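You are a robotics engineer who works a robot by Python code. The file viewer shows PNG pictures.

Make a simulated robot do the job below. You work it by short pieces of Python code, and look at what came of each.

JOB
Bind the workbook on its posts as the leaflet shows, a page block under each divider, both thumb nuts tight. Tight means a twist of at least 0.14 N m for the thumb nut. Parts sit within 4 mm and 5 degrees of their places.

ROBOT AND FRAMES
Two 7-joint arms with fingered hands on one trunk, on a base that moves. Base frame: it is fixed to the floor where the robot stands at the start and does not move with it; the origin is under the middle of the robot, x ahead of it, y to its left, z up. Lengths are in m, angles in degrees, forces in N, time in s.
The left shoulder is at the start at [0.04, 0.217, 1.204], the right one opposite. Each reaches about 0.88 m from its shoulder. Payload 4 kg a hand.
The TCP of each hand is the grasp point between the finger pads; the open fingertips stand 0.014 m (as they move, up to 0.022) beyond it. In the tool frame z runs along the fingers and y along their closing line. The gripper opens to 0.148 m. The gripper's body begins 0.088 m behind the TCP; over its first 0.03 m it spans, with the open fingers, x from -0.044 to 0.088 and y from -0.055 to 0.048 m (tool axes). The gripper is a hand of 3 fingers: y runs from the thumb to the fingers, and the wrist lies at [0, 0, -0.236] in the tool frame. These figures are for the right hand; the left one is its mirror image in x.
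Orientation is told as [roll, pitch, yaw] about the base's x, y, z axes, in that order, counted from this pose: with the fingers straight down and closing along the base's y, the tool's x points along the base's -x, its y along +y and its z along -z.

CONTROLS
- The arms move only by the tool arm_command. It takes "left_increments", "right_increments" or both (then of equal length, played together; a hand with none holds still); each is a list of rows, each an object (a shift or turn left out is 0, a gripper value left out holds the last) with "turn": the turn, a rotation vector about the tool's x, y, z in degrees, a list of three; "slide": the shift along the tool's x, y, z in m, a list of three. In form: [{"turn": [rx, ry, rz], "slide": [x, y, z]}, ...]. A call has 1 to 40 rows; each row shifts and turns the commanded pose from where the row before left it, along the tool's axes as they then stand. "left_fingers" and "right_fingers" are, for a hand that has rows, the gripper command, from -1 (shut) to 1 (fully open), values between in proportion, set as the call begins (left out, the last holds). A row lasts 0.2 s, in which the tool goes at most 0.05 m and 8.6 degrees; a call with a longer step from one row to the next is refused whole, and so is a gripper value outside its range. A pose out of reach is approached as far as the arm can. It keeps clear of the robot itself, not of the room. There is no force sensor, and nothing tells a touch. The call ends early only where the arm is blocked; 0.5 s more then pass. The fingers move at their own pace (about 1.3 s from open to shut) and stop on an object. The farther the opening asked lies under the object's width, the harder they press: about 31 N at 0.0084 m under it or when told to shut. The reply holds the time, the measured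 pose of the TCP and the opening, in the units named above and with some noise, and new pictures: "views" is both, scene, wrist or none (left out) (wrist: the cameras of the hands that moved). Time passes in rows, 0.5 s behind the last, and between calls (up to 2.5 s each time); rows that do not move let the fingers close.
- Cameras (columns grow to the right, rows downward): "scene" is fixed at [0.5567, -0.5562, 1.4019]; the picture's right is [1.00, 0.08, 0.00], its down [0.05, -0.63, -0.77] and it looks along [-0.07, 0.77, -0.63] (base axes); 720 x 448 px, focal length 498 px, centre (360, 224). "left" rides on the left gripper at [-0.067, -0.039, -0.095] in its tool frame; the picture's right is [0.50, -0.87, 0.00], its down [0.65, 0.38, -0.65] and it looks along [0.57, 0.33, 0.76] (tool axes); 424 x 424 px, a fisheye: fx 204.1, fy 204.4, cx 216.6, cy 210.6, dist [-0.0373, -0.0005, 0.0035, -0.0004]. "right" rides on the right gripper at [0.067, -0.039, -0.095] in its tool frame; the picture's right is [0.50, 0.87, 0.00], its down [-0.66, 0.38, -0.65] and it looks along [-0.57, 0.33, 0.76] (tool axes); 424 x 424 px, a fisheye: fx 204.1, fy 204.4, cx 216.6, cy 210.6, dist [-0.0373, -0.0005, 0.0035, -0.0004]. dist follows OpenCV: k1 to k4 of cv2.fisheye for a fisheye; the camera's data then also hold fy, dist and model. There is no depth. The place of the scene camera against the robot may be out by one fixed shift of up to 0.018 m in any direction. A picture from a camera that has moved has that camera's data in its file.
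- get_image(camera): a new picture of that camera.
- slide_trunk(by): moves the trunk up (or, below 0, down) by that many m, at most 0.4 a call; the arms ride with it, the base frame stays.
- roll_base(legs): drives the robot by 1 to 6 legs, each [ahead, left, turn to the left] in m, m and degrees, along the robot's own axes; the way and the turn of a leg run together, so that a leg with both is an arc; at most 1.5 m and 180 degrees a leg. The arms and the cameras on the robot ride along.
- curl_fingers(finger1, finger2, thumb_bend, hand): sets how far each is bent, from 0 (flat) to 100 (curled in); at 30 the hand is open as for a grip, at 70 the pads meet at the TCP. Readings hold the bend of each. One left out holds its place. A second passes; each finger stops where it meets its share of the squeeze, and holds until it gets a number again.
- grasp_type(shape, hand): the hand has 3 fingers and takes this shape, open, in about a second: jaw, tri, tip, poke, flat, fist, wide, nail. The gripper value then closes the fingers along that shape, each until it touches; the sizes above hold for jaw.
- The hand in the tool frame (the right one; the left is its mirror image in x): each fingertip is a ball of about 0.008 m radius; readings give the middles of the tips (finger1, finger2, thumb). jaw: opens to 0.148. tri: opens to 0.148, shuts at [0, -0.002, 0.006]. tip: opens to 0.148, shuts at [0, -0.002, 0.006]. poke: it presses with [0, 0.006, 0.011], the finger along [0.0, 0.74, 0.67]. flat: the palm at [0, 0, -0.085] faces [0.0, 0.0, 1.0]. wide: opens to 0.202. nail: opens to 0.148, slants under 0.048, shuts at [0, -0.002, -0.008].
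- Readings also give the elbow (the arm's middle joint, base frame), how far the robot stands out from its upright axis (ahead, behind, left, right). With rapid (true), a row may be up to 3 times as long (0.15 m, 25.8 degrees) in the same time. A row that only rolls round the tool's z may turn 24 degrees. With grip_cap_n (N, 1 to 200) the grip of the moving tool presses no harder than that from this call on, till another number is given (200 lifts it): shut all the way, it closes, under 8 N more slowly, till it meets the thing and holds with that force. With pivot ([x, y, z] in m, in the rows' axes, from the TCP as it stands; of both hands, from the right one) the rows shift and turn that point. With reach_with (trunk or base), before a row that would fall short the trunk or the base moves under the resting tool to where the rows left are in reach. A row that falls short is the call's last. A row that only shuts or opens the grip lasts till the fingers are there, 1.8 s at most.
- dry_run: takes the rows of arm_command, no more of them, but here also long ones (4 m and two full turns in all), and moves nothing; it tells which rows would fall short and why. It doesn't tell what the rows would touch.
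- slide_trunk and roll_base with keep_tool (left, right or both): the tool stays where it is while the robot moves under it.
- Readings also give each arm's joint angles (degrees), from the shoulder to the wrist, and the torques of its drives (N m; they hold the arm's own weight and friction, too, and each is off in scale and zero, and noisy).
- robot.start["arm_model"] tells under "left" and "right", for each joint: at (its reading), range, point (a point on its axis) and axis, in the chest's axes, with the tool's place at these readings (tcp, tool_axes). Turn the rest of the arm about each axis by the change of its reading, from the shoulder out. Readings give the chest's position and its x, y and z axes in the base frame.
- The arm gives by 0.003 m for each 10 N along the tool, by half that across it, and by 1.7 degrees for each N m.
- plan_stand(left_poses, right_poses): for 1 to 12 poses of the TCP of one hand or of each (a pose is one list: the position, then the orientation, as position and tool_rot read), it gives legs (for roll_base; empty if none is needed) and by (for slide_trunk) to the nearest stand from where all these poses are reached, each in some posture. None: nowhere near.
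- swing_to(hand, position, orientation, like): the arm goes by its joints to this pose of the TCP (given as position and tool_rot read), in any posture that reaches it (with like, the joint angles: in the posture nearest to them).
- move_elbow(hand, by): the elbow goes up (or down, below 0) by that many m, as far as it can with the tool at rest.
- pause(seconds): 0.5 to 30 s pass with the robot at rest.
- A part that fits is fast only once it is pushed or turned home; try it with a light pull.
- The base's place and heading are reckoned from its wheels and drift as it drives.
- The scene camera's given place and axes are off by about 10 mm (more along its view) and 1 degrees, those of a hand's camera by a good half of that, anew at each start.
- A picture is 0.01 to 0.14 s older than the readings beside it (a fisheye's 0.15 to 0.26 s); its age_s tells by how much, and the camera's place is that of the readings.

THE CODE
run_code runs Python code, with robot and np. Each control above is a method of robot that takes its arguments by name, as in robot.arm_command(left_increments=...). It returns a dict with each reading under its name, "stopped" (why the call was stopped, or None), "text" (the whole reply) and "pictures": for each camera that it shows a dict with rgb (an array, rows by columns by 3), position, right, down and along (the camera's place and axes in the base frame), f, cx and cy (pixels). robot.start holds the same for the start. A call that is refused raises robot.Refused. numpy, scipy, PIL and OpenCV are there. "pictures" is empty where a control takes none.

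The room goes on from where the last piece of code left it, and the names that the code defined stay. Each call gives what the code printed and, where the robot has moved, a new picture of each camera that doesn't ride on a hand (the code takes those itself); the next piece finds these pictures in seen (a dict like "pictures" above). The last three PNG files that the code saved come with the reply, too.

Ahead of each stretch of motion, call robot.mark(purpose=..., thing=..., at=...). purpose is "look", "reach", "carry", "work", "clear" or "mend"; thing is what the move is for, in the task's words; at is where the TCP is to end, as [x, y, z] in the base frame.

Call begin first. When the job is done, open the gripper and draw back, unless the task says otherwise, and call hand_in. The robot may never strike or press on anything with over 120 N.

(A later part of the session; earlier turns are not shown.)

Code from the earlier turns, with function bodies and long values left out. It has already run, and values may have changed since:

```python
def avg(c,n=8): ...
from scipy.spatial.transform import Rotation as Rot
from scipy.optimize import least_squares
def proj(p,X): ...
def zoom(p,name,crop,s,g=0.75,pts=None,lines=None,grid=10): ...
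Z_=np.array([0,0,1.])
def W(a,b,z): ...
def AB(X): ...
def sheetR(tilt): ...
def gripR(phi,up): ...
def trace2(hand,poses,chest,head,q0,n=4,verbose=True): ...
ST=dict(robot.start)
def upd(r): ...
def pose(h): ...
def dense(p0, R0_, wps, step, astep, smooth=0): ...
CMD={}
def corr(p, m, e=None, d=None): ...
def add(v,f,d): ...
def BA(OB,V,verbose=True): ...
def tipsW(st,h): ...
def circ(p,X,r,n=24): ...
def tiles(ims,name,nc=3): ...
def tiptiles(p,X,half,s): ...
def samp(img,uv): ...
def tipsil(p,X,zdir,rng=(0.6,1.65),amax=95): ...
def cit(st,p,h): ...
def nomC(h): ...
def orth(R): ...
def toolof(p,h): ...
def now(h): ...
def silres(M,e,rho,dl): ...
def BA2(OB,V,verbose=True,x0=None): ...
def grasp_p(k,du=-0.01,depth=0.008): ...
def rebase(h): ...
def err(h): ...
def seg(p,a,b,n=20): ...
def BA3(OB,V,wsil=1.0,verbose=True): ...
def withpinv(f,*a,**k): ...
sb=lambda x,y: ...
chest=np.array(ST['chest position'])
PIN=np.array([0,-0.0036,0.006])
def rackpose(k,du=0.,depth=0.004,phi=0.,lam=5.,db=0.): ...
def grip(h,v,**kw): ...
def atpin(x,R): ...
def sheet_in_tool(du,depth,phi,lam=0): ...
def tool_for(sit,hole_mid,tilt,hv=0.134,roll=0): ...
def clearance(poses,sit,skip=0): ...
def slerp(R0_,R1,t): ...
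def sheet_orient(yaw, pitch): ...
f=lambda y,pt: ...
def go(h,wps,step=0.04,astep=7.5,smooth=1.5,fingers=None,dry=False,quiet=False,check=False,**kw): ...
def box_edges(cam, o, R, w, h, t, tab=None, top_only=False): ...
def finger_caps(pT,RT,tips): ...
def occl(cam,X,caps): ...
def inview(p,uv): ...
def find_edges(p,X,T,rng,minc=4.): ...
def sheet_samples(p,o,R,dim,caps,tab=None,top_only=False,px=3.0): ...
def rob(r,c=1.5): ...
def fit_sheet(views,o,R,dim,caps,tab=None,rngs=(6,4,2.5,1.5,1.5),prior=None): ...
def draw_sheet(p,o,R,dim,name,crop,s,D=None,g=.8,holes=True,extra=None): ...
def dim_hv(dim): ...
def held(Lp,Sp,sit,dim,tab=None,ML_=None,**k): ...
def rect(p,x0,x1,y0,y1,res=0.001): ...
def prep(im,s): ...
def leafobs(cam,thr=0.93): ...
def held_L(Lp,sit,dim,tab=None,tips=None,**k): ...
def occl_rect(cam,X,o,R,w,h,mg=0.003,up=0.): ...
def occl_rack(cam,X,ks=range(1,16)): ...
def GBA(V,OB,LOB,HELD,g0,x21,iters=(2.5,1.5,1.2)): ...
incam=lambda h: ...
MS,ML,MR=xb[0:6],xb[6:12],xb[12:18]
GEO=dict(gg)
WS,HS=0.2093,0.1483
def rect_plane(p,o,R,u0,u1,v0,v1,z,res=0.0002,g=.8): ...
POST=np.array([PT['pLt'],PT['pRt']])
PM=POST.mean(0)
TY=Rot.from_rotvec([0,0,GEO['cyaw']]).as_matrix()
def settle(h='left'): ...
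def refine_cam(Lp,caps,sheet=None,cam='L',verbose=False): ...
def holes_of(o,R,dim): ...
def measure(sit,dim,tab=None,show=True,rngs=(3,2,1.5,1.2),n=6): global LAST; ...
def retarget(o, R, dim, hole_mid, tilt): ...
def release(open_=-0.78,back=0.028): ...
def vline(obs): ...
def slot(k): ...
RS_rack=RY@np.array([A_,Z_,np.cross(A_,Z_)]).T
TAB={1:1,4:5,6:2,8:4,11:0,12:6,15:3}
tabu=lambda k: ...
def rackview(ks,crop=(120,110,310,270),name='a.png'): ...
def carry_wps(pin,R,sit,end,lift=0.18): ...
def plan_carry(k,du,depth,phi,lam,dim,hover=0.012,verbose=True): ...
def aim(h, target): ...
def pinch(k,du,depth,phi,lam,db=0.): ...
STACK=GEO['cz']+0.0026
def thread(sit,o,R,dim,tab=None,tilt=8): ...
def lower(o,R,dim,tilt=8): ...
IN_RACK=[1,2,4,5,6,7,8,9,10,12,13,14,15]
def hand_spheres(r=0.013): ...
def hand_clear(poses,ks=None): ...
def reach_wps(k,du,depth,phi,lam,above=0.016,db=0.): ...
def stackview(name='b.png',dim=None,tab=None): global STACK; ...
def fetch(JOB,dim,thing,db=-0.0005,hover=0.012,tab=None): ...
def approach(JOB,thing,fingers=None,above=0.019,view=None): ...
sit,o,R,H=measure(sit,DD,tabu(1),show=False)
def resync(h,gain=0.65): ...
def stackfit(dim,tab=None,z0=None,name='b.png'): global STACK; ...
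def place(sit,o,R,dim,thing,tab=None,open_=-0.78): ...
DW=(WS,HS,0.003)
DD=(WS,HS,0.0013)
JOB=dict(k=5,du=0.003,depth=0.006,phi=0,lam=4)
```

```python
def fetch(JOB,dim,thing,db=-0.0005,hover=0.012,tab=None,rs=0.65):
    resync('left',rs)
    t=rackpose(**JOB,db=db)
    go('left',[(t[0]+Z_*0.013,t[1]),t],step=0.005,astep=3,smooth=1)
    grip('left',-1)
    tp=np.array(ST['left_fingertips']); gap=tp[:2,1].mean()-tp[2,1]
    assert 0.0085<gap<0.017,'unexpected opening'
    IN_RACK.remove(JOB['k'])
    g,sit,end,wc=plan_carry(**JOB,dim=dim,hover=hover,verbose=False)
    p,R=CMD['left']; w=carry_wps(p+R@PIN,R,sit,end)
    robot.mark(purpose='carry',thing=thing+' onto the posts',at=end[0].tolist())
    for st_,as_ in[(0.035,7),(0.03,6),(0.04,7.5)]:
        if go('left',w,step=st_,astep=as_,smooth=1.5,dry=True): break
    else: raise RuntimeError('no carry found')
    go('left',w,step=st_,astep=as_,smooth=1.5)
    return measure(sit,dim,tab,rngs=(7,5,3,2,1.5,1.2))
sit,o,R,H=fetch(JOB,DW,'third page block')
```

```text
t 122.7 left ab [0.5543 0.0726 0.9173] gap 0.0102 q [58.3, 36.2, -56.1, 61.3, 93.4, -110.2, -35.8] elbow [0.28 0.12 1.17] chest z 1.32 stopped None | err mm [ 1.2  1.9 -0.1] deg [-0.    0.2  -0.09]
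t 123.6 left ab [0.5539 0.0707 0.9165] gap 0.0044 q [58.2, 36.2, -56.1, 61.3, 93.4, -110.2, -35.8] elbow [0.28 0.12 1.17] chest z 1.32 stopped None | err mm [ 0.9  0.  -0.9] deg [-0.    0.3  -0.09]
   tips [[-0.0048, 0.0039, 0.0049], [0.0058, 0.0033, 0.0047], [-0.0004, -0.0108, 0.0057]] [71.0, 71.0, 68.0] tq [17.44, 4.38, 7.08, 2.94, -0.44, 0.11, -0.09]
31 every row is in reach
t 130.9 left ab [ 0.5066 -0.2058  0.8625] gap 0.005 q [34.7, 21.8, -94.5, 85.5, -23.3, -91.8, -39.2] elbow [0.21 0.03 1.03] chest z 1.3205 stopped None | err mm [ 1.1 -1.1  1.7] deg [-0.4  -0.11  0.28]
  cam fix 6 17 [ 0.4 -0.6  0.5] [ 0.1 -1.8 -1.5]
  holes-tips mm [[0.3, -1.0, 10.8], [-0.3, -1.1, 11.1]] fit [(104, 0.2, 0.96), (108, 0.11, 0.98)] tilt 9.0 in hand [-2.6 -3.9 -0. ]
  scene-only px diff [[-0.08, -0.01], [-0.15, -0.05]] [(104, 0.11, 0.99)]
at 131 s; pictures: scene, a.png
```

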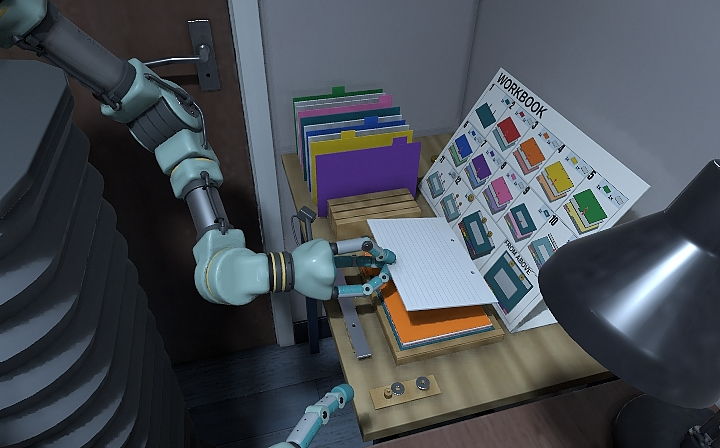

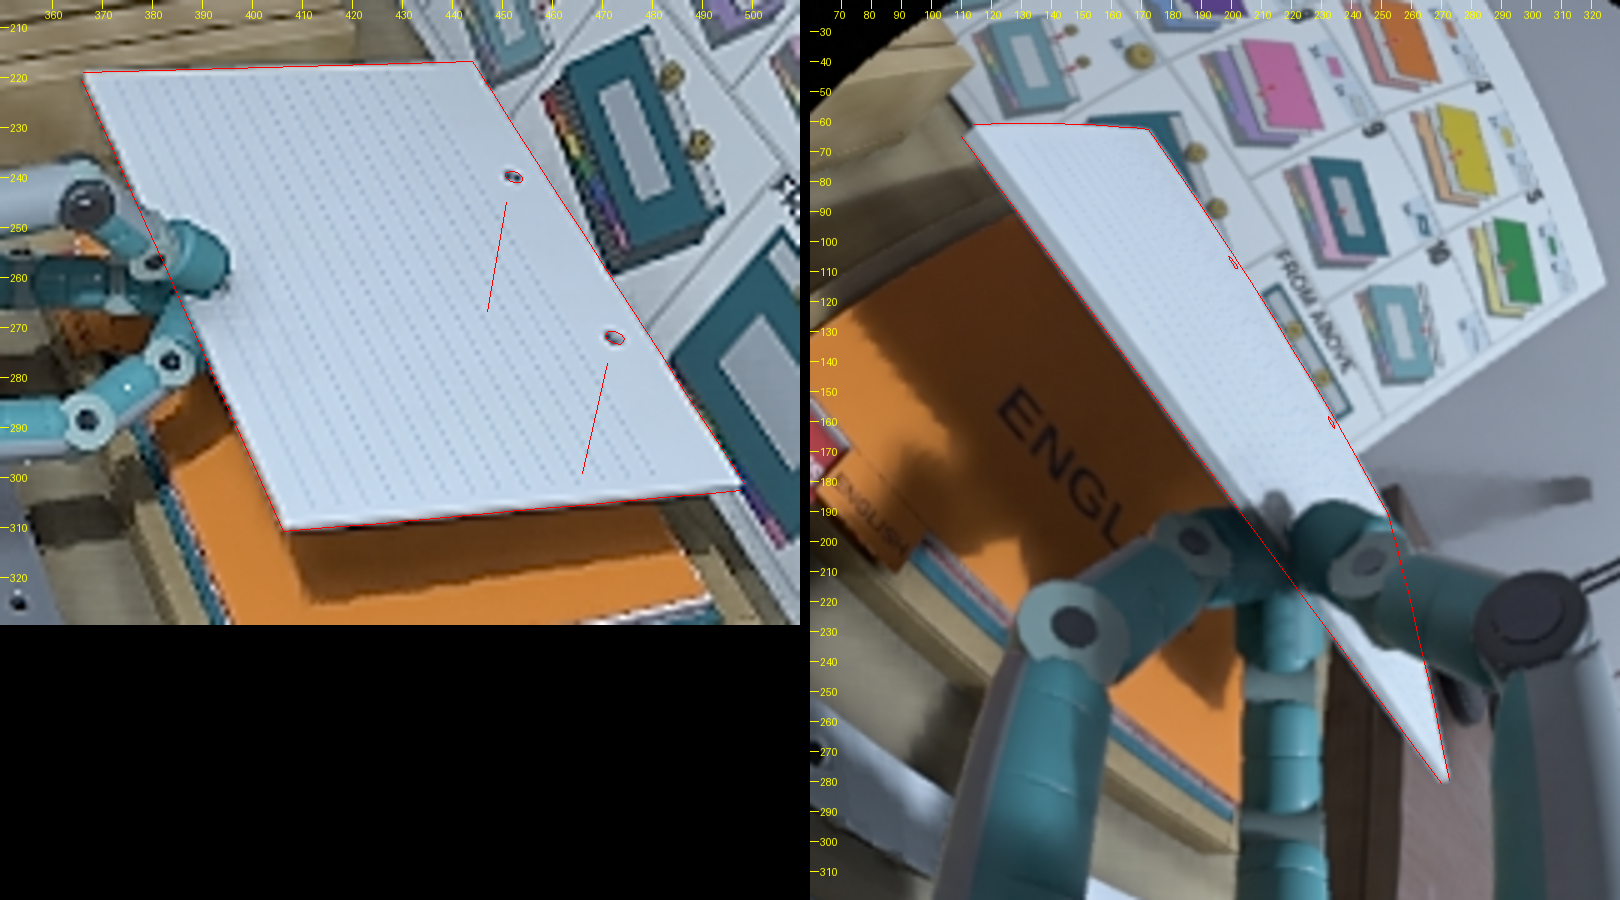

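```python
def thread(sit,o,R,dim,tab=None,tilt=8):
    lat=lambda o,R:np.linalg.norm((holes_of(o,R,dim)-POST)[:,:2],axis=1).max()
    if lat(o,R)>0.0016:
        for zz in(0.0045,0.0038):
            go('left',[retarget(o,R,dim,PM+Z_*zz,tilt)],step=0.006,astep=2,smooth=1,quiet=True)
            sit,o,R,H=measure(sit,dim,tab,show=False)
            if lat(o,R)<0.0022: break
        else: raise RuntimeError('not centred')
    go('left',[retarget(o,R,dim,PM+Z_*0.0025,tilt),retarget(o,R,dim,PM-Z_*0.010,tilt)],step=0.004,astep=3,smooth=1,quiet=True)
    s2_,o,R,H=measure(sit,dim,tab,show=False); d=np.degrees(Rot.from_matrix(sit[1].T@s2_[1]).as_rotvec()); dz=(H-POST)[:,2]
    print('  turn in grip',d.round(2))
    zoom(LAST['ps'],'a.png',(420,228,500,296),7,1.0)
    ok=np.abs(d[:2]).max()<1.5 and dz.max()<-0.0065 and lat(o,R)<0.0022
    return ok,s2_,o,R
place(sit,o,R,DW,'third page block',open_=-0.82)
```

```text
cam fix 6 15 [-0.9 -0.4  0.3] [ 1.  -0.7 -2.4]
  holes-tips mm [[-0.3, 0.1, -9.3], [-0.2, -0.1, -9.4]] fit [(105, 0.22, 0.86), (108, 0.11, 0.97)] tilt 8.2 in hand [-2.3 -3.6 -2.4]
  scene-only px diff [[0.03, 0.15], [-0.12, 0.05]] [(106, 0.11, 1.0)]
  turn in grip [-0.07 -0.11  0.15]
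t 134.4 left ab [ 0.5069 -0.2052  0.8127] gap 0.005 q [31.9, 16.7, -95.7, 70.4, -29.6, -88.3, -30.9] elbow [ 0.19 -0.01  1.01] chest z 1.3205 stopped None | err mm [ 1.5 -0.9  0.7] deg [-0.26  0.04  0.39]
t 137.2 left ab [ 0.4669 -0.2066  0.8391] gap 0.013 q [29.6, 21.0, -95.2, 83.9, -27.2, -96.1, -35.2] elbow [0.18 0.02 1.01] chest z 1.3192 stopped None | err mm [ 1.2 -1.5  0.4] deg [-0.26  0.04  0.39]
  top sheet: height over back cover mm 14.2 tilt/roll/turn deg [-0.04 -0.08  0.35] holes [[0.6, 0.4], [0.1, 0.3]]
at 137 s; pictures: scene, a.png, b.png
```

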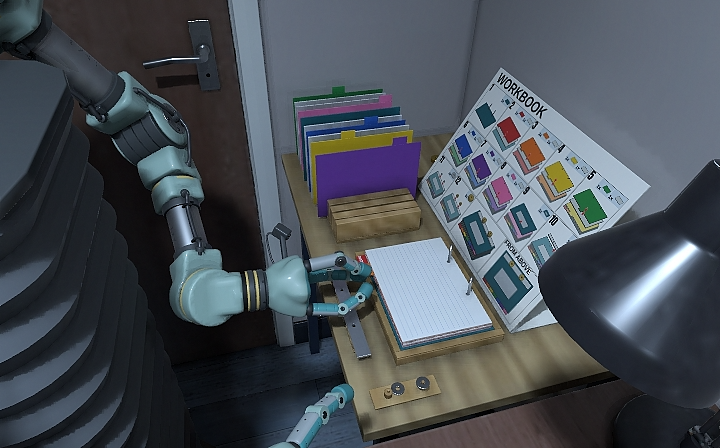

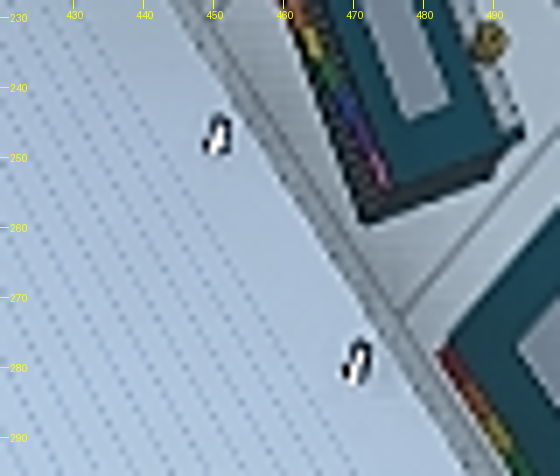

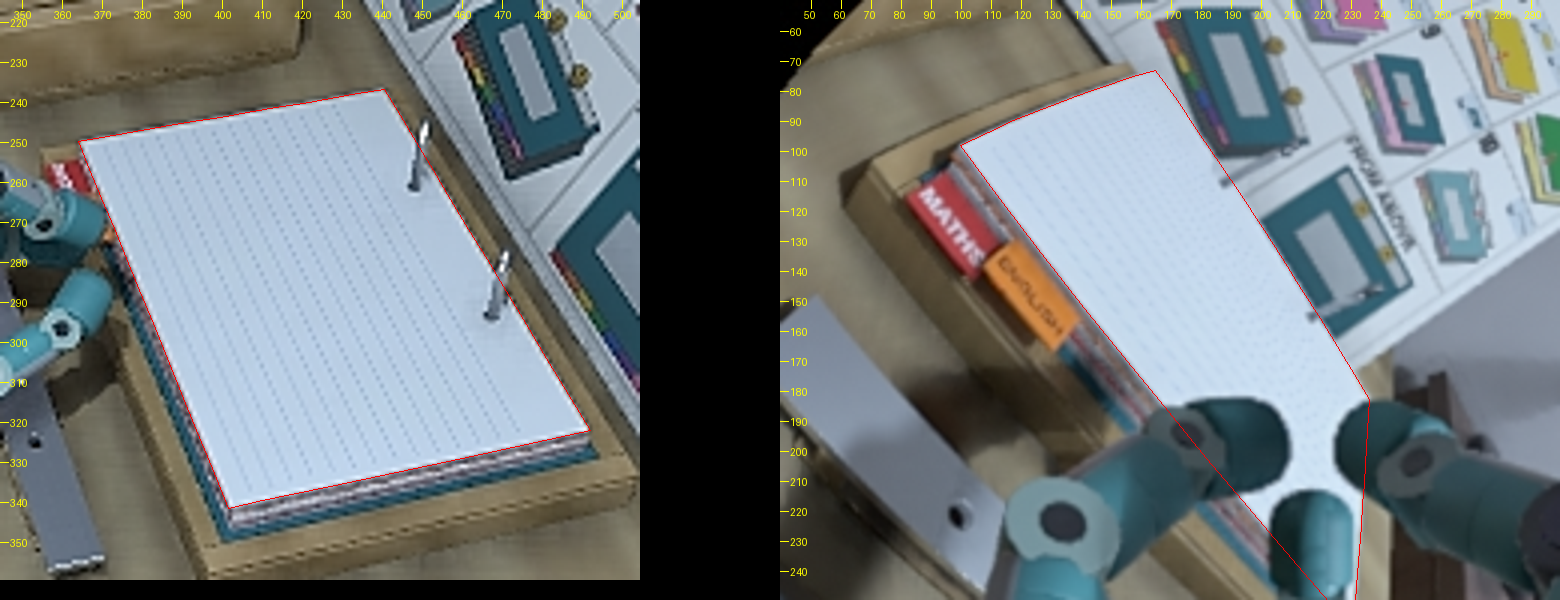

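```python
JOB=dict(k=6,du=tabu(6)+0.001,depth=-0.007,phi=0,lam=0)
approach(JOB,'yellow divider',above=0.022)
sit,o,R,H=fetch(JOB,DD,'yellow divider',tab=tabu(6),db=-0.001,rs=0.4,hover=0.013)
```

```text
clear rack/wall 0.03 0.007 0.192
t 141.8 left ab [0.5203 0.0941 0.951 ] gap 0.0122 q [51.8, 42.4, -42.4, 73.1, 100.2, -122.0, -30.3] elbow [0.24 0.15 1.16] chest z 1.3195 stopped None | err mm [-0.6  0.5 -1.7] deg [-0.2  -0.1   0.21]
t 144.3 left ab [0.5213 0.0942 0.9288] gap 0.0122 q [50.0, 41.0, -41.9, 70.9, 96.5, -118.6, -33.5] elbow [0.24 0.15 1.15] chest z 1.3195 stopped None | err mm [ 0.5  1.6 -1.9] deg [-0.3  -0.    0.21]
t 145.4 left ab [0.5214 0.094  0.9288] gap 0.002 q [50.1, 41.0, -42.0, 71.0, 96.5, -118.6, -33.5] elbow [0.24 0.15 1.15] chest z 1.3195 stopped None | err mm [ 0.6  1.5 -1.9] deg [-0.2  -0.    0.21]
   tips [[-0.0051, 0.0043, 0.0034], [0.0042, 0.0041, 0.0052], [0.0008, -0.0071, 0.0045]] [71.0, 71.0, 69.0] tq [15.75, 7.35, 7.19, 3.51, -0.24, 0.16, -0.03]
31 every row is in reach
t 152.9 left ab [ 0.4929 -0.1741  0.8626] gap 0.0024 q [30.8, 26.7, -90.1, 89.8, -27.8, -88.9, -42.0] elbow [0.18 0.06 1.03] chest z 1.3201 stopped None | err mm [ 0.7 -1.1 -1.1] deg [-0.2   0.2   0.28]
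  cam fix 7 16 [-0.8 -1.3  0. ] [-0.2  0.6 -2.8]
  holes-tips mm [[-2.8, 3.1, 10.1], [-0.6, 3.1, 7.8]] fit [(110, 0.25, 0.99), (97, 0.19, 1.0)] tilt 8.7 in hand [30.  -0.8 10.5]
  scene-only px diff [[-0.18, 0.03], [-0.25, -0.2]] [(109, 0.12, 1.0)]
at 153 s; pictures: scene, a.png
```

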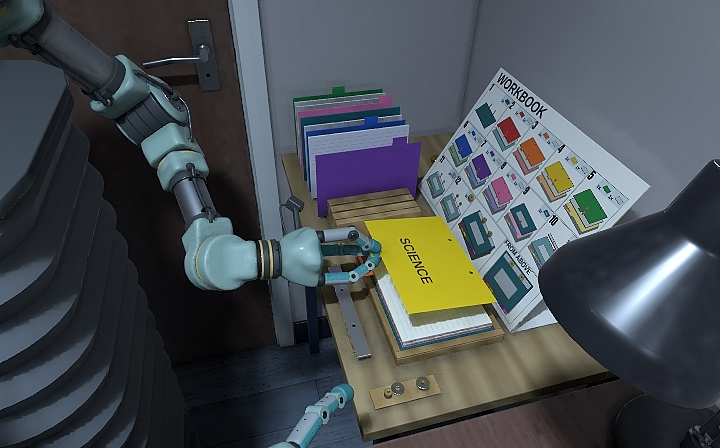

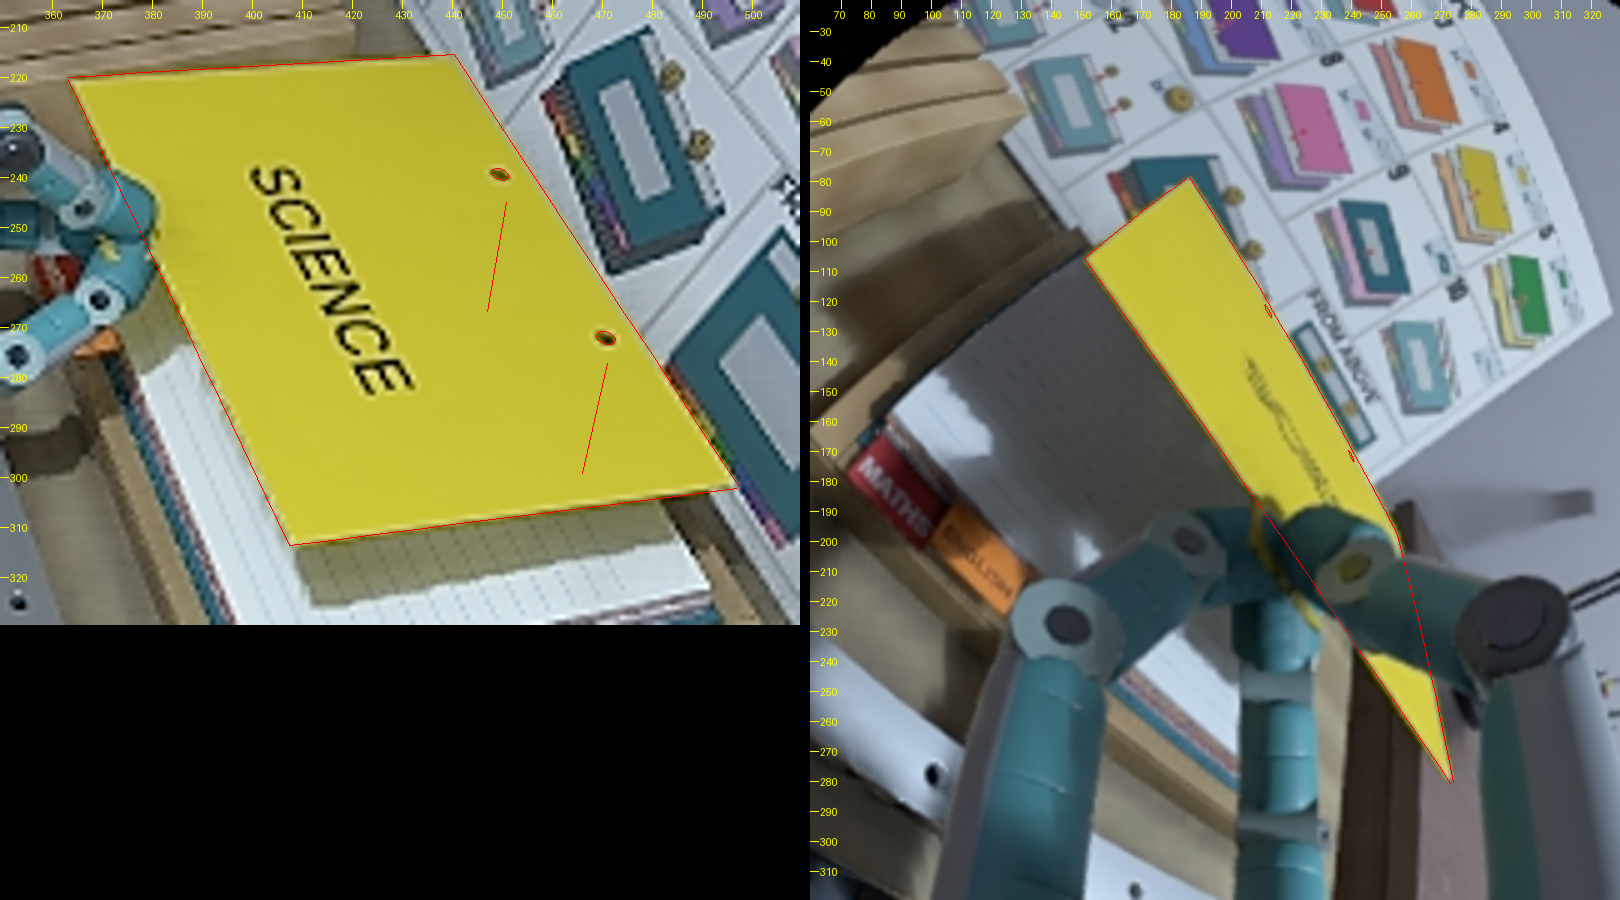

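```python
place(sit,o,R,DD,'yellow divider',tabu(6),open_=-0.85)
```

```text
cam fix 7 17 [-0.4 -0.8  0.4] [ 0.5 -0.9  3. ]
  holes-tips mm [[0.2, 1.1, 6.0], [0.4, 0.9, 5.9]] fit [(109, 0.28, 0.97), (96, 0.23, 0.98)] tilt 7.7 in hand [29.2 -1.7 11.1]
  scene-only px diff [[-0.07, 0.4], [-0.17, 0.23]] [(109, 0.14, 1.0)]
  cam fix 6 7 [-1.2 -0.8  0.1] [-1.4 -0.1 -2. ]
  holes-tips mm [[1.2, 0.2, -10.3], [0.9, 0.1, -10.1]] fit [(109, 0.11, 1.0), (98, 0.14, 0.98)] tilt 8.1 in hand [29.6 -0.8 10.7]
  scene-only px diff [[0.04, 0.08], [0.01, -0.08]] [(108, 0.08, 1.0)]
  turn in grip [0.1  0.04 0.3 ]
t 156.5 left ab [ 0.4949 -0.1731  0.8212] gap 0.0024 q [29.5, 24.0, -91.9, 78.5, -34.9, -83.8, -33.2] elbow [0.18 0.04 1.02] chest z 1.3201 stopped None | err mm [ 2.  -0.   0.5] deg [-0.16 -0.04 -0.02]
t 159.2 left ab [ 0.4538 -0.1722  0.8488] gap 0.012 q [26.8, 28.3, -91.7, 91.5, -32.5, -90.7, -37.8] elbow [0.16 0.07 1.02] chest z 1.3198 stopped None | err mm [0.5 0.3 0.9] deg [-0.16  0.06 -0.02]
  top sheet: height over back cover mm 15.4 tilt/roll/turn deg [-0.07 -0.1   0.29] holes [[0.4, 0.4], [0.0, 0.3]]
at 159 s; pictures: scene, a.png, b.png
```

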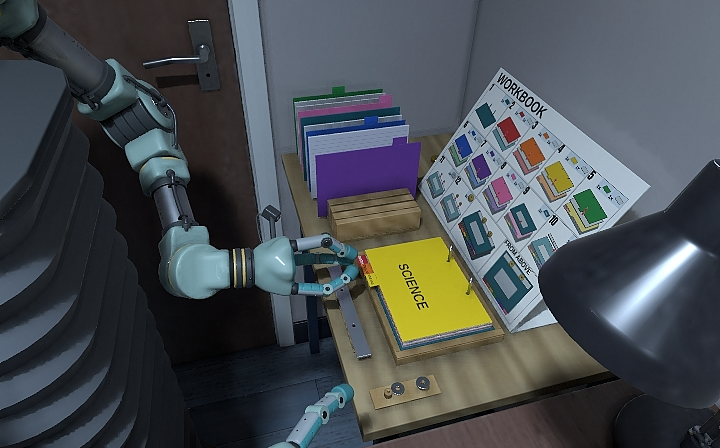

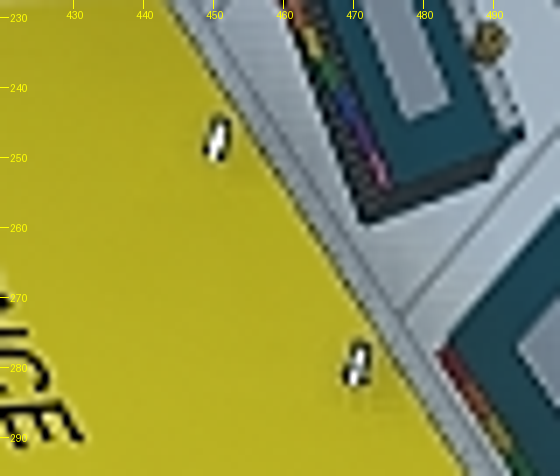

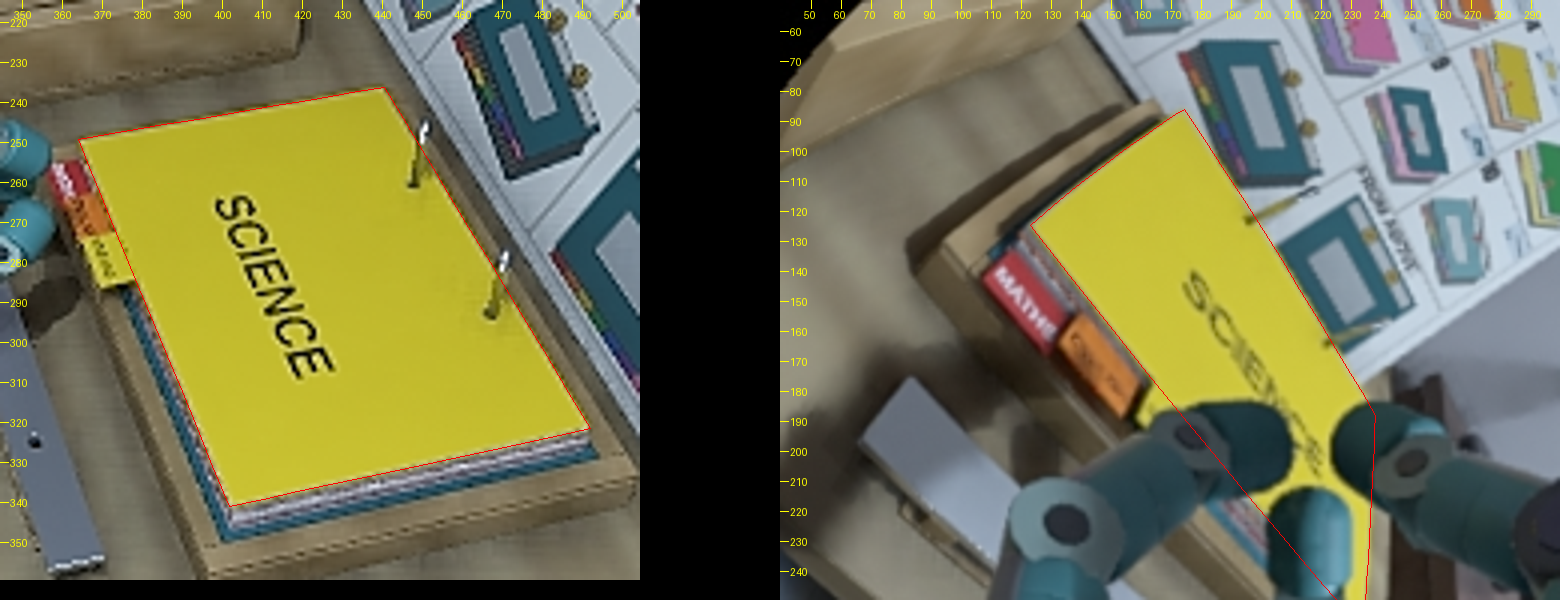

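```python
JOB=dict(k=7,du=-0.005,depth=0.0062,phi=0,lam=6)
approach(JOB,'fourth page block',above=0.019)
sit,o,R,H=fetch(JOB,DW,'fourth page block',db=-0.001,rs=0.5)
```

```text
clear rack/wall 0.036 0.006 0.182
t 163.9 left ab [0.5468 0.1159 0.9354] gap 0.0121 q [56.2, 38.7, -48.4, 62.1, 91.5, -116.1, -37.7] elbow [0.27 0.13 1.17] chest z 1.3208 stopped None | err mm [ 2.3  0.2 -0.7] deg [-0.1   0.2   0.11]
t 166.0 left ab [0.5445 0.1133 0.9171] gap 0.0121 q [54.7, 38.0, -48.4, 61.1, 89.3, -113.2, -39.4] elbow [0.27 0.13 1.16] chest z 1.3208 stopped None | err mm [ 0.  -1.3  0. ] deg [-0.    0.2   0.11]
t 167.1 left ab [0.5445 0.1145 0.9166] gap 0.0021 q [54.7, 38.0, -48.4, 61.1, 89.4, -113.2, -39.4] elbow [0.27 0.13 1.16] chest z 1.3207 stopped None | err mm [ 0.  -0.2 -0.5] deg [-0.2   0.2   0.01]
   tips [[-0.0058, 0.005, 0.0055], [0.0049, 0.0044, 0.0047], [0.0, -0.0101, 0.0045]] [71.0, 71.0, 68.0] tq [16.93, 7.14, 7.2, 3.29, -0.6, -0.14, -0.1]
32 every row is in reach
t 174.8 left ab [ 0.5052 -0.1969  0.8634] gap 0.0028 q [30.2, 23.3, -87.2, 86.6, -29.5, -86.0, -44.9] elbow [0.18 0.04 1.02] chest z 1.3202 stopped None | err mm [-0.3 -0.2  2.6] deg [-0.1  -0.1  -0.12]
  cam fix 6 19 [-0.3 -0.6 -0. ] [-0.4  0.8 -1.9]
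  holes-tips mm [[-0.6, -0.2, 10.9], [-0.7, -0.3, 10.3]] fit [(100, 0.23, 0.97), (101, 0.13, 0.95)] tilt 9.3 in hand [ 5.6 -2.5  0.1]
  scene-only px diff [[-0.34, -0.13], [-0.13, -0.19]] [(105, 0.12, 0.99)]
at 175 s; pictures: scene, a.png
```

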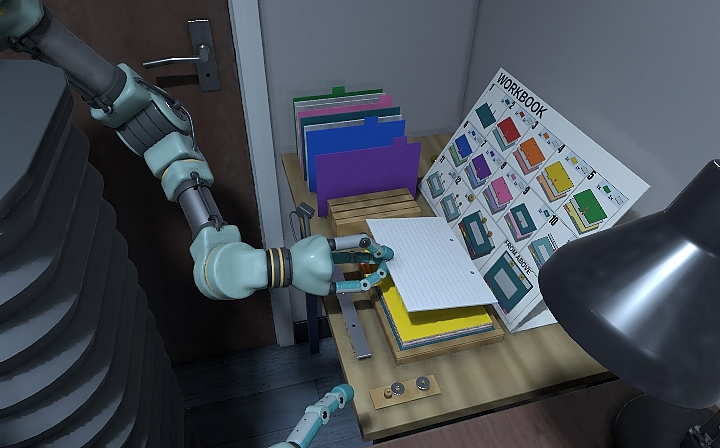

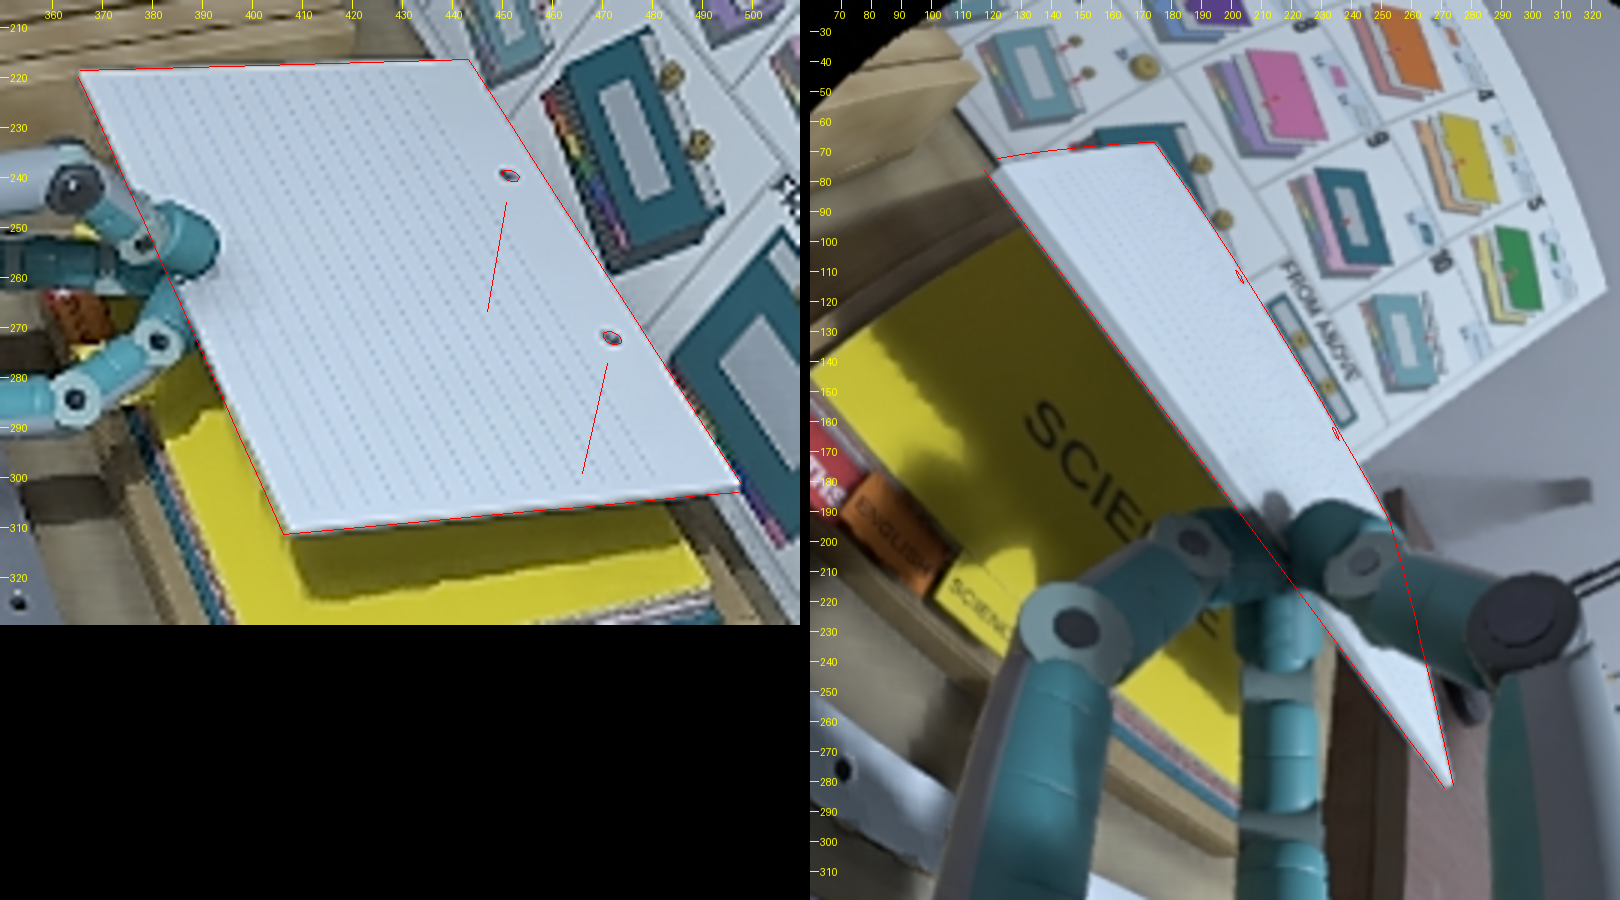

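```python
place(sit,o,R,DW,'fourth page block',open_=-0.84)
def hand_spheres(r=0.013):
    S=[]
    for ang in(30,150,270):
        e=np.array([np.cos(np.radians(ang)),np.sin(np.radians(ang)),0])
        S+=[(e*r+[0,0,.006],.009),(e*(r+.009)+[0,0,-.003],.0095),(e*(r+.018)+[0,0,-.011],.0095),(e*(.047)+[0,0,-.042],.0115),(e*.04+[0,0,-.085],.014)]
    S+=[(np.array([-.069,-.037,-.103]),.022),(np.array([0,0,-.13]),.05),(np.array([0,0,-.19]),.05),(np.array([0,0,-.236]),.07)]
    return np.array([s[0] for s in S]),np.array([s[1] for s in S])
def hand_clear(poses,ks=None):
    C,r=hand_spheres(); out=[]
    for p,R in poses:
        X=p+C@R.T; d=9
        for k in (IN_RACK if ks is None else ks):
            Y=(X-slot(k))@RS_rack; bx=[((-.105,-.15),(.105,.008 if k==10 else 0))]
            if k in TAB: bx.append(((tabu(k)-.015,0),(tabu(k)+.015,.016)))
            for lo,hi in bx:
                dd=np.maximum(np.maximum(np.r_[lo,0]-Y,Y-np.r_[hi,0]),0); d=min(d,(np.linalg.norm(dd,axis=1)-r).min())
        Y=AB(X); wall=np.where((Y[:,0]<.392+r)&(Y[:,0]>.31),.336,.3475)-Y[:,1]-r
        out.append((d,wall.min()))
    return np.array(out)
def reach_wps(k,du,depth,phi,lam,above=0.016,db=0.):
    Rts=gripR(phi,True).T; f=lambda y,pt:sheet_orient(y,pt)@Rts.T
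    p,R=CMD['left']; s=AB(p); pre=rackpose(k,du,depth-above,phi,lam,db); e=AB(pre[0]+pre[1]@PIN)
    mix=lambda t:s[0]+(e[0]-s[0])*t; bb=lambda t:s[1]+(e[1]-s[1])*t
    return [atpin(W(mix(.3)+.015,bb(.1),0.945),f(-88,62)),atpin(W(mix(.7)+.01,bb(.55),0.99),f(-62,35)),atpin(W(e[0],e[1]-(.012 if k<13 else .03),max(e[2]+.025,.97)),f(-10,5+(lam if lam<0 or lam>8 else 0))),pre+(0.02 if k<13 else .012,)]
def carry_wall(pin,R,sit,end,lam,lift=0.182):
    o,Rts=sit; pe,Re=end; tb=AB(pin); eb=AB(pe+Re@PIN); zt=tb[2]+lift
    f=lambda y,pt:sheet_orient(y,pt)@Rts.T
    L=tb[1]-eb[1]; bb=lambda t:tb[1]-L*t; aa=lambda t:tb[0]+(eb[0]-tb[0])*t
    return [atpin(pin+Z_*0.034,R)+(0.010,),atpin(pin+W(0,-.011,0.056),R)+(0.012,),atpin(W(tb[0],tb[1]-.012,zt),R),
            atpin(W(aa(.1),bb(.14),zt+.006),f(-18,lam+3)),
            atpin(W(aa(.25),bb(.33),zt-.003),f(-52,30)),
            atpin(W(aa(.5),bb(.62),zt-.032),f(-80,53)),
            atpin(W(aa(.9)-.008,bb(.96),1.0),f(-88,71)),atpin(W(eb[0]-.003,eb[1],eb[2]+.03),Re),(pe,Re,0.015)]
JOB=dict(k=15,du=0.0,depth=-0.008,phi=12,lam=16)
w=reach_wps(**JOB,above=0.022); print(hand_clear(dense(*CMD['left'],w,0.04,7.5,2)).round(3).T)
g,sit,end,_=plan_carry(**JOB,dim=DD,hover=0.014,verbose=False); print(hand_clear([g],[12,13,14]))
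wc=carry_wall(g[0]+g[1]@PIN,g[1],sit,end,16); ps_=dense(*g,wc,0.035,7,1.5); print(clearance(ps_,sit).round(3).T[[0,3]],hand_clear(ps_)[:,1].round(3))
q=trace2('left',w+[g]+[x[:2] for x in wc] if False else [x[:2] for x in w]+[g]+[x[:2] for x in wc],chest,19.9,ST['left_joint angles'],n=4)
go('left',w+[g],smooth=2,dry=True)
```

```text
cam fix 6 10 [-1.3  0.8  0.5] [ 1.5 -2.5 -1.7]
  holes-tips mm [[0.2, 0.4, -9.3], [0.6, 0.2, -9.8]] fit [(105, 0.22, 0.87), (107, 0.11, 0.97)] tilt 8.2 in hand [ 5.8 -3.6 -2.2]
  scene-only px diff [[-0.0, 0.17], [-0.09, 0.01]] [(105, 0.07, 1.0)]
  turn in grip [ 0.   -0.32 -0.41]
t 177.8 left ab [ 0.5057 -0.1958  0.818 ] gap 0.0028 q [28.2, 18.9, -88.4, 72.8, -36.9, -82.6, -35.1] elbow [0.17 0.01 1.01] chest z 1.3202 stopped None | err mm [0.4 0.2 1.1] deg [-0.11  0.14  0.09]
t 180.6 left ab [ 0.4652 -0.1967  0.8452] gap 0.0112 q [25.5, 23.3, -88.3, 86.2, -34.2, -89.7, -39.9] elbow [0.16 0.04 1.01] chest z 1.3198 stopped None | err mm [-0.4 -0.4  1.8] deg [-0.21 -0.06  0.29]
  top sheet: height over back cover mm 18.8 tilt/roll/turn deg [ 0.09 -0.06  0.3 ] holes [[0.6, 0.2], [0.2, 0.1]]
[[0.166 0.148 0.13  0.122 0.116 0.089 0.067 0.052 0.047 0.055 0.064 0.053 0.044 0.041 0.039 0.044 0.042 0.034 0.024 0.014 0.007 0.004]
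 [0.436 0.421 0.4   0.389 0.36  0.327 0.292 0.258 0.223 0.192 0.166 0.146 0.127 0.108 0.09  0.072 0.055 0.04  0.028 0.018 0.011 0.008]]
[[0.0016 0.0084]]
[[ 0.     0.     0.     0.     0.     0.     0.     0.006  0.018  0.021  0.025  0.028  0.029  0.029  0.029  0.03   0.032  0.032  0.032  0.034  0.036
   0.041  0.042  0.036  0.03   0.024  0.018  0.033  0.048  0.056  0.063  0.066  0.066  0.066]
 [ 0.342  0.342  0.342  0.342  0.338  0.333  0.331  0.331  0.331  0.326  0.32   0.312  0.305  0.299  0.292  0.283  0.271  0.253  0.229  0.201  0.172
   0.14   0.106  0.073  0.039  0.005 -0.03  -0.061 -0.078 -0.086 -0.093 -0.096 -0.096 -0.096]] [0.008 0.008 0.008 0.009 0.013 0.018 0.02  0.02  0.02  0.027 0.046 0.062 0.074 0.086 0.098 0.111 0.124 0.143 0.166 0.191 0.215 0.239 0.266 0.295
 0.325 0.355 0.385 0.412 0.414 0.42  0.425 0.427 0.427 0.427]
[ 0.498 -0.146  0.945] [ 43.  44. -85. 117.   4. -74. -66.] 0.0 27 elbow [0.2  0.15 1.12] wrist [ 0.29 -0.11  1.05]
[0.527 0.074 0.993] [ 61.  63. -79. 109.  60. -73. -78.] 0.0 25 elbow [0.18 0.23 1.23] wrist [0.39 0.05 1.18]
[0.545 0.264 0.977] [ 66.  58. -75.  69.  82. -83. -62.] 0.0 42 elbow [0.21 0.21 1.24] wrist [0.48 0.19 1.19]
[0.546 0.294 0.952] [ 65.  54. -73.  54.  86. -80. -65.] 0.0 52 elbow [0.23 0.19 1.23] wrist [0.5  0.23 1.17]
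[0.546 0.294 0.93 ] [ 63.  52. -72.  51.  85. -77. -66.] 0.0 49 elbow [0.23 0.19 1.22] wrist [0.5  0.23 1.15]
[0.546 0.294 0.964] [ 66.  54. -72.  55.  87. -82. -64.] 0.0 50 elbow [0.22 0.2  1.23] wrist [0.5  0.23 1.19]
[0.546 0.283 0.986] [ 68.  56. -72.  60.  88. -87. -59.] 0.0 54 elbow [0.22 0.2  1.24] wrist [0.5  0.22 1.21]
[0.546 0.282 1.112] [  81.   58.  -71.   64.   98. -106.  -53.] 0.0 58 elbow [0.22 0.21 1.3 ] wrist [0.5  0.22 1.33]
[0.54  0.224 1.118] [  80.   62.  -71.   82.   98. -105.  -59.] 0.0 58 elbow [0.2  0.23 1.3 ] wrist [0.47 0.17 1.34]
[0.529 0.131 1.108] [ 73.  67. -70. 105.  86. -92. -78.] 0.0 39 elbow [0.17 0.24 1.28] wrist [0.41 0.1  1.31]
[ 0.516 -0.012  1.076] [ 57.  64. -72. 127.  44. -75. -80.] 0.0 17 elbow [0.17 0.23 1.23] wrist [0.33 0.   1.21]
[ 0.488 -0.181  0.999] [ 39.  40. -80. 123.  -1. -84. -69.] 0.0 15 elbow [0.2  0.13 1.09] wrist [ 0.27 -0.14  1.07]
[ 0.489 -0.201  0.895] [ 30.  32. -86.  97. -37. -72. -51.] 0.0 26 elbow [0.17 0.08 1.04] wrist [ 0.26 -0.15  0.93]
[ 0.492 -0.201  0.865] [ 29.  30. -86.  90. -42. -70. -46.] 0.0 49 elbow [0.17 0.07 1.03] wrist [ 0.26 -0.15  0.9 ]
22 every row is in reach
at 181 s; pictures: scene, a.png, b.png
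```

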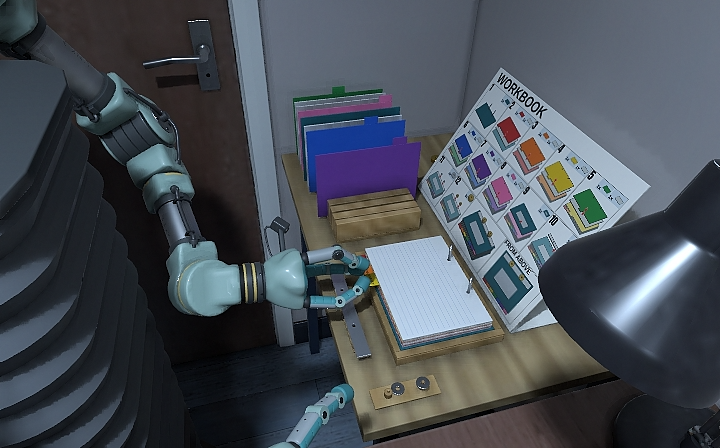

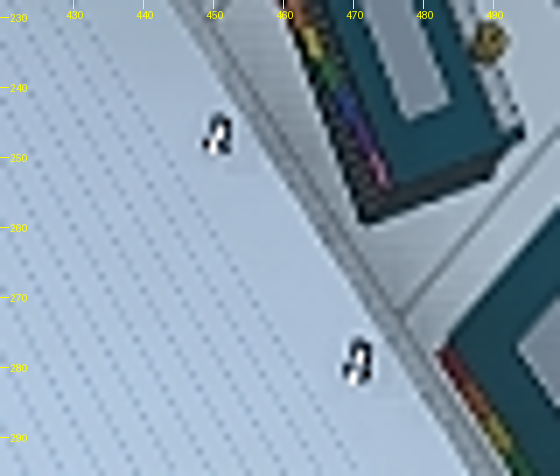

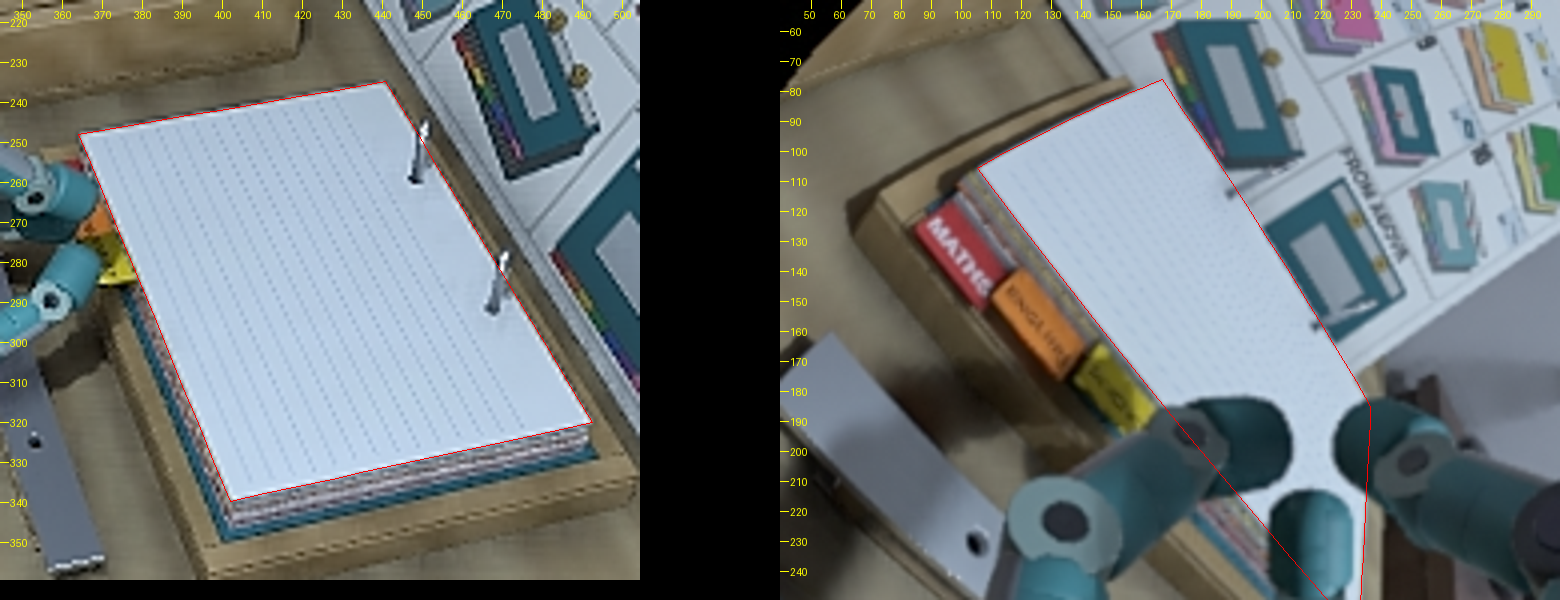

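```python
w=reach_wps(**JOB,above=0.024,db=-0.004)
robot.mark(purpose='reach',thing='green divider',at=g[0].tolist())
go('left',w,smooth=2,check=True)
L17,S17=rackview([10,12,13,14,15])
print(AB(slot(15)))
zoom(avg('right',6),'b.png',(230,240,330,330),8,.7)
```

```text
t 186.3 left ab [0.5454 0.2903 0.9535] gap 0.0112 q [65.9, 55.5, -74.1, 58.1, 86.6, -80.9, -61.3] elbow [0.22 0.2  1.24] chest z 1.3199 stopped None | err mm [-0.8  0.4 -0.8] deg [-0.13  0.13  0.14]
settled err mm [-0.7  0.2 -1.6] deg [-0.17  0.15  0.05]
tips [[0.5344432307730993, 0.2856311438774056, 0.9433440212331022], [0.5579722195806526, 0.2845443430847579, 0.9474446979737315], [0.5464732940179882, 0.3046772227352283, 0.9507389153138567]]
[0.5473 0.2989 0.9177]
at 186 s; pictures: scene, a.png, b.png
```

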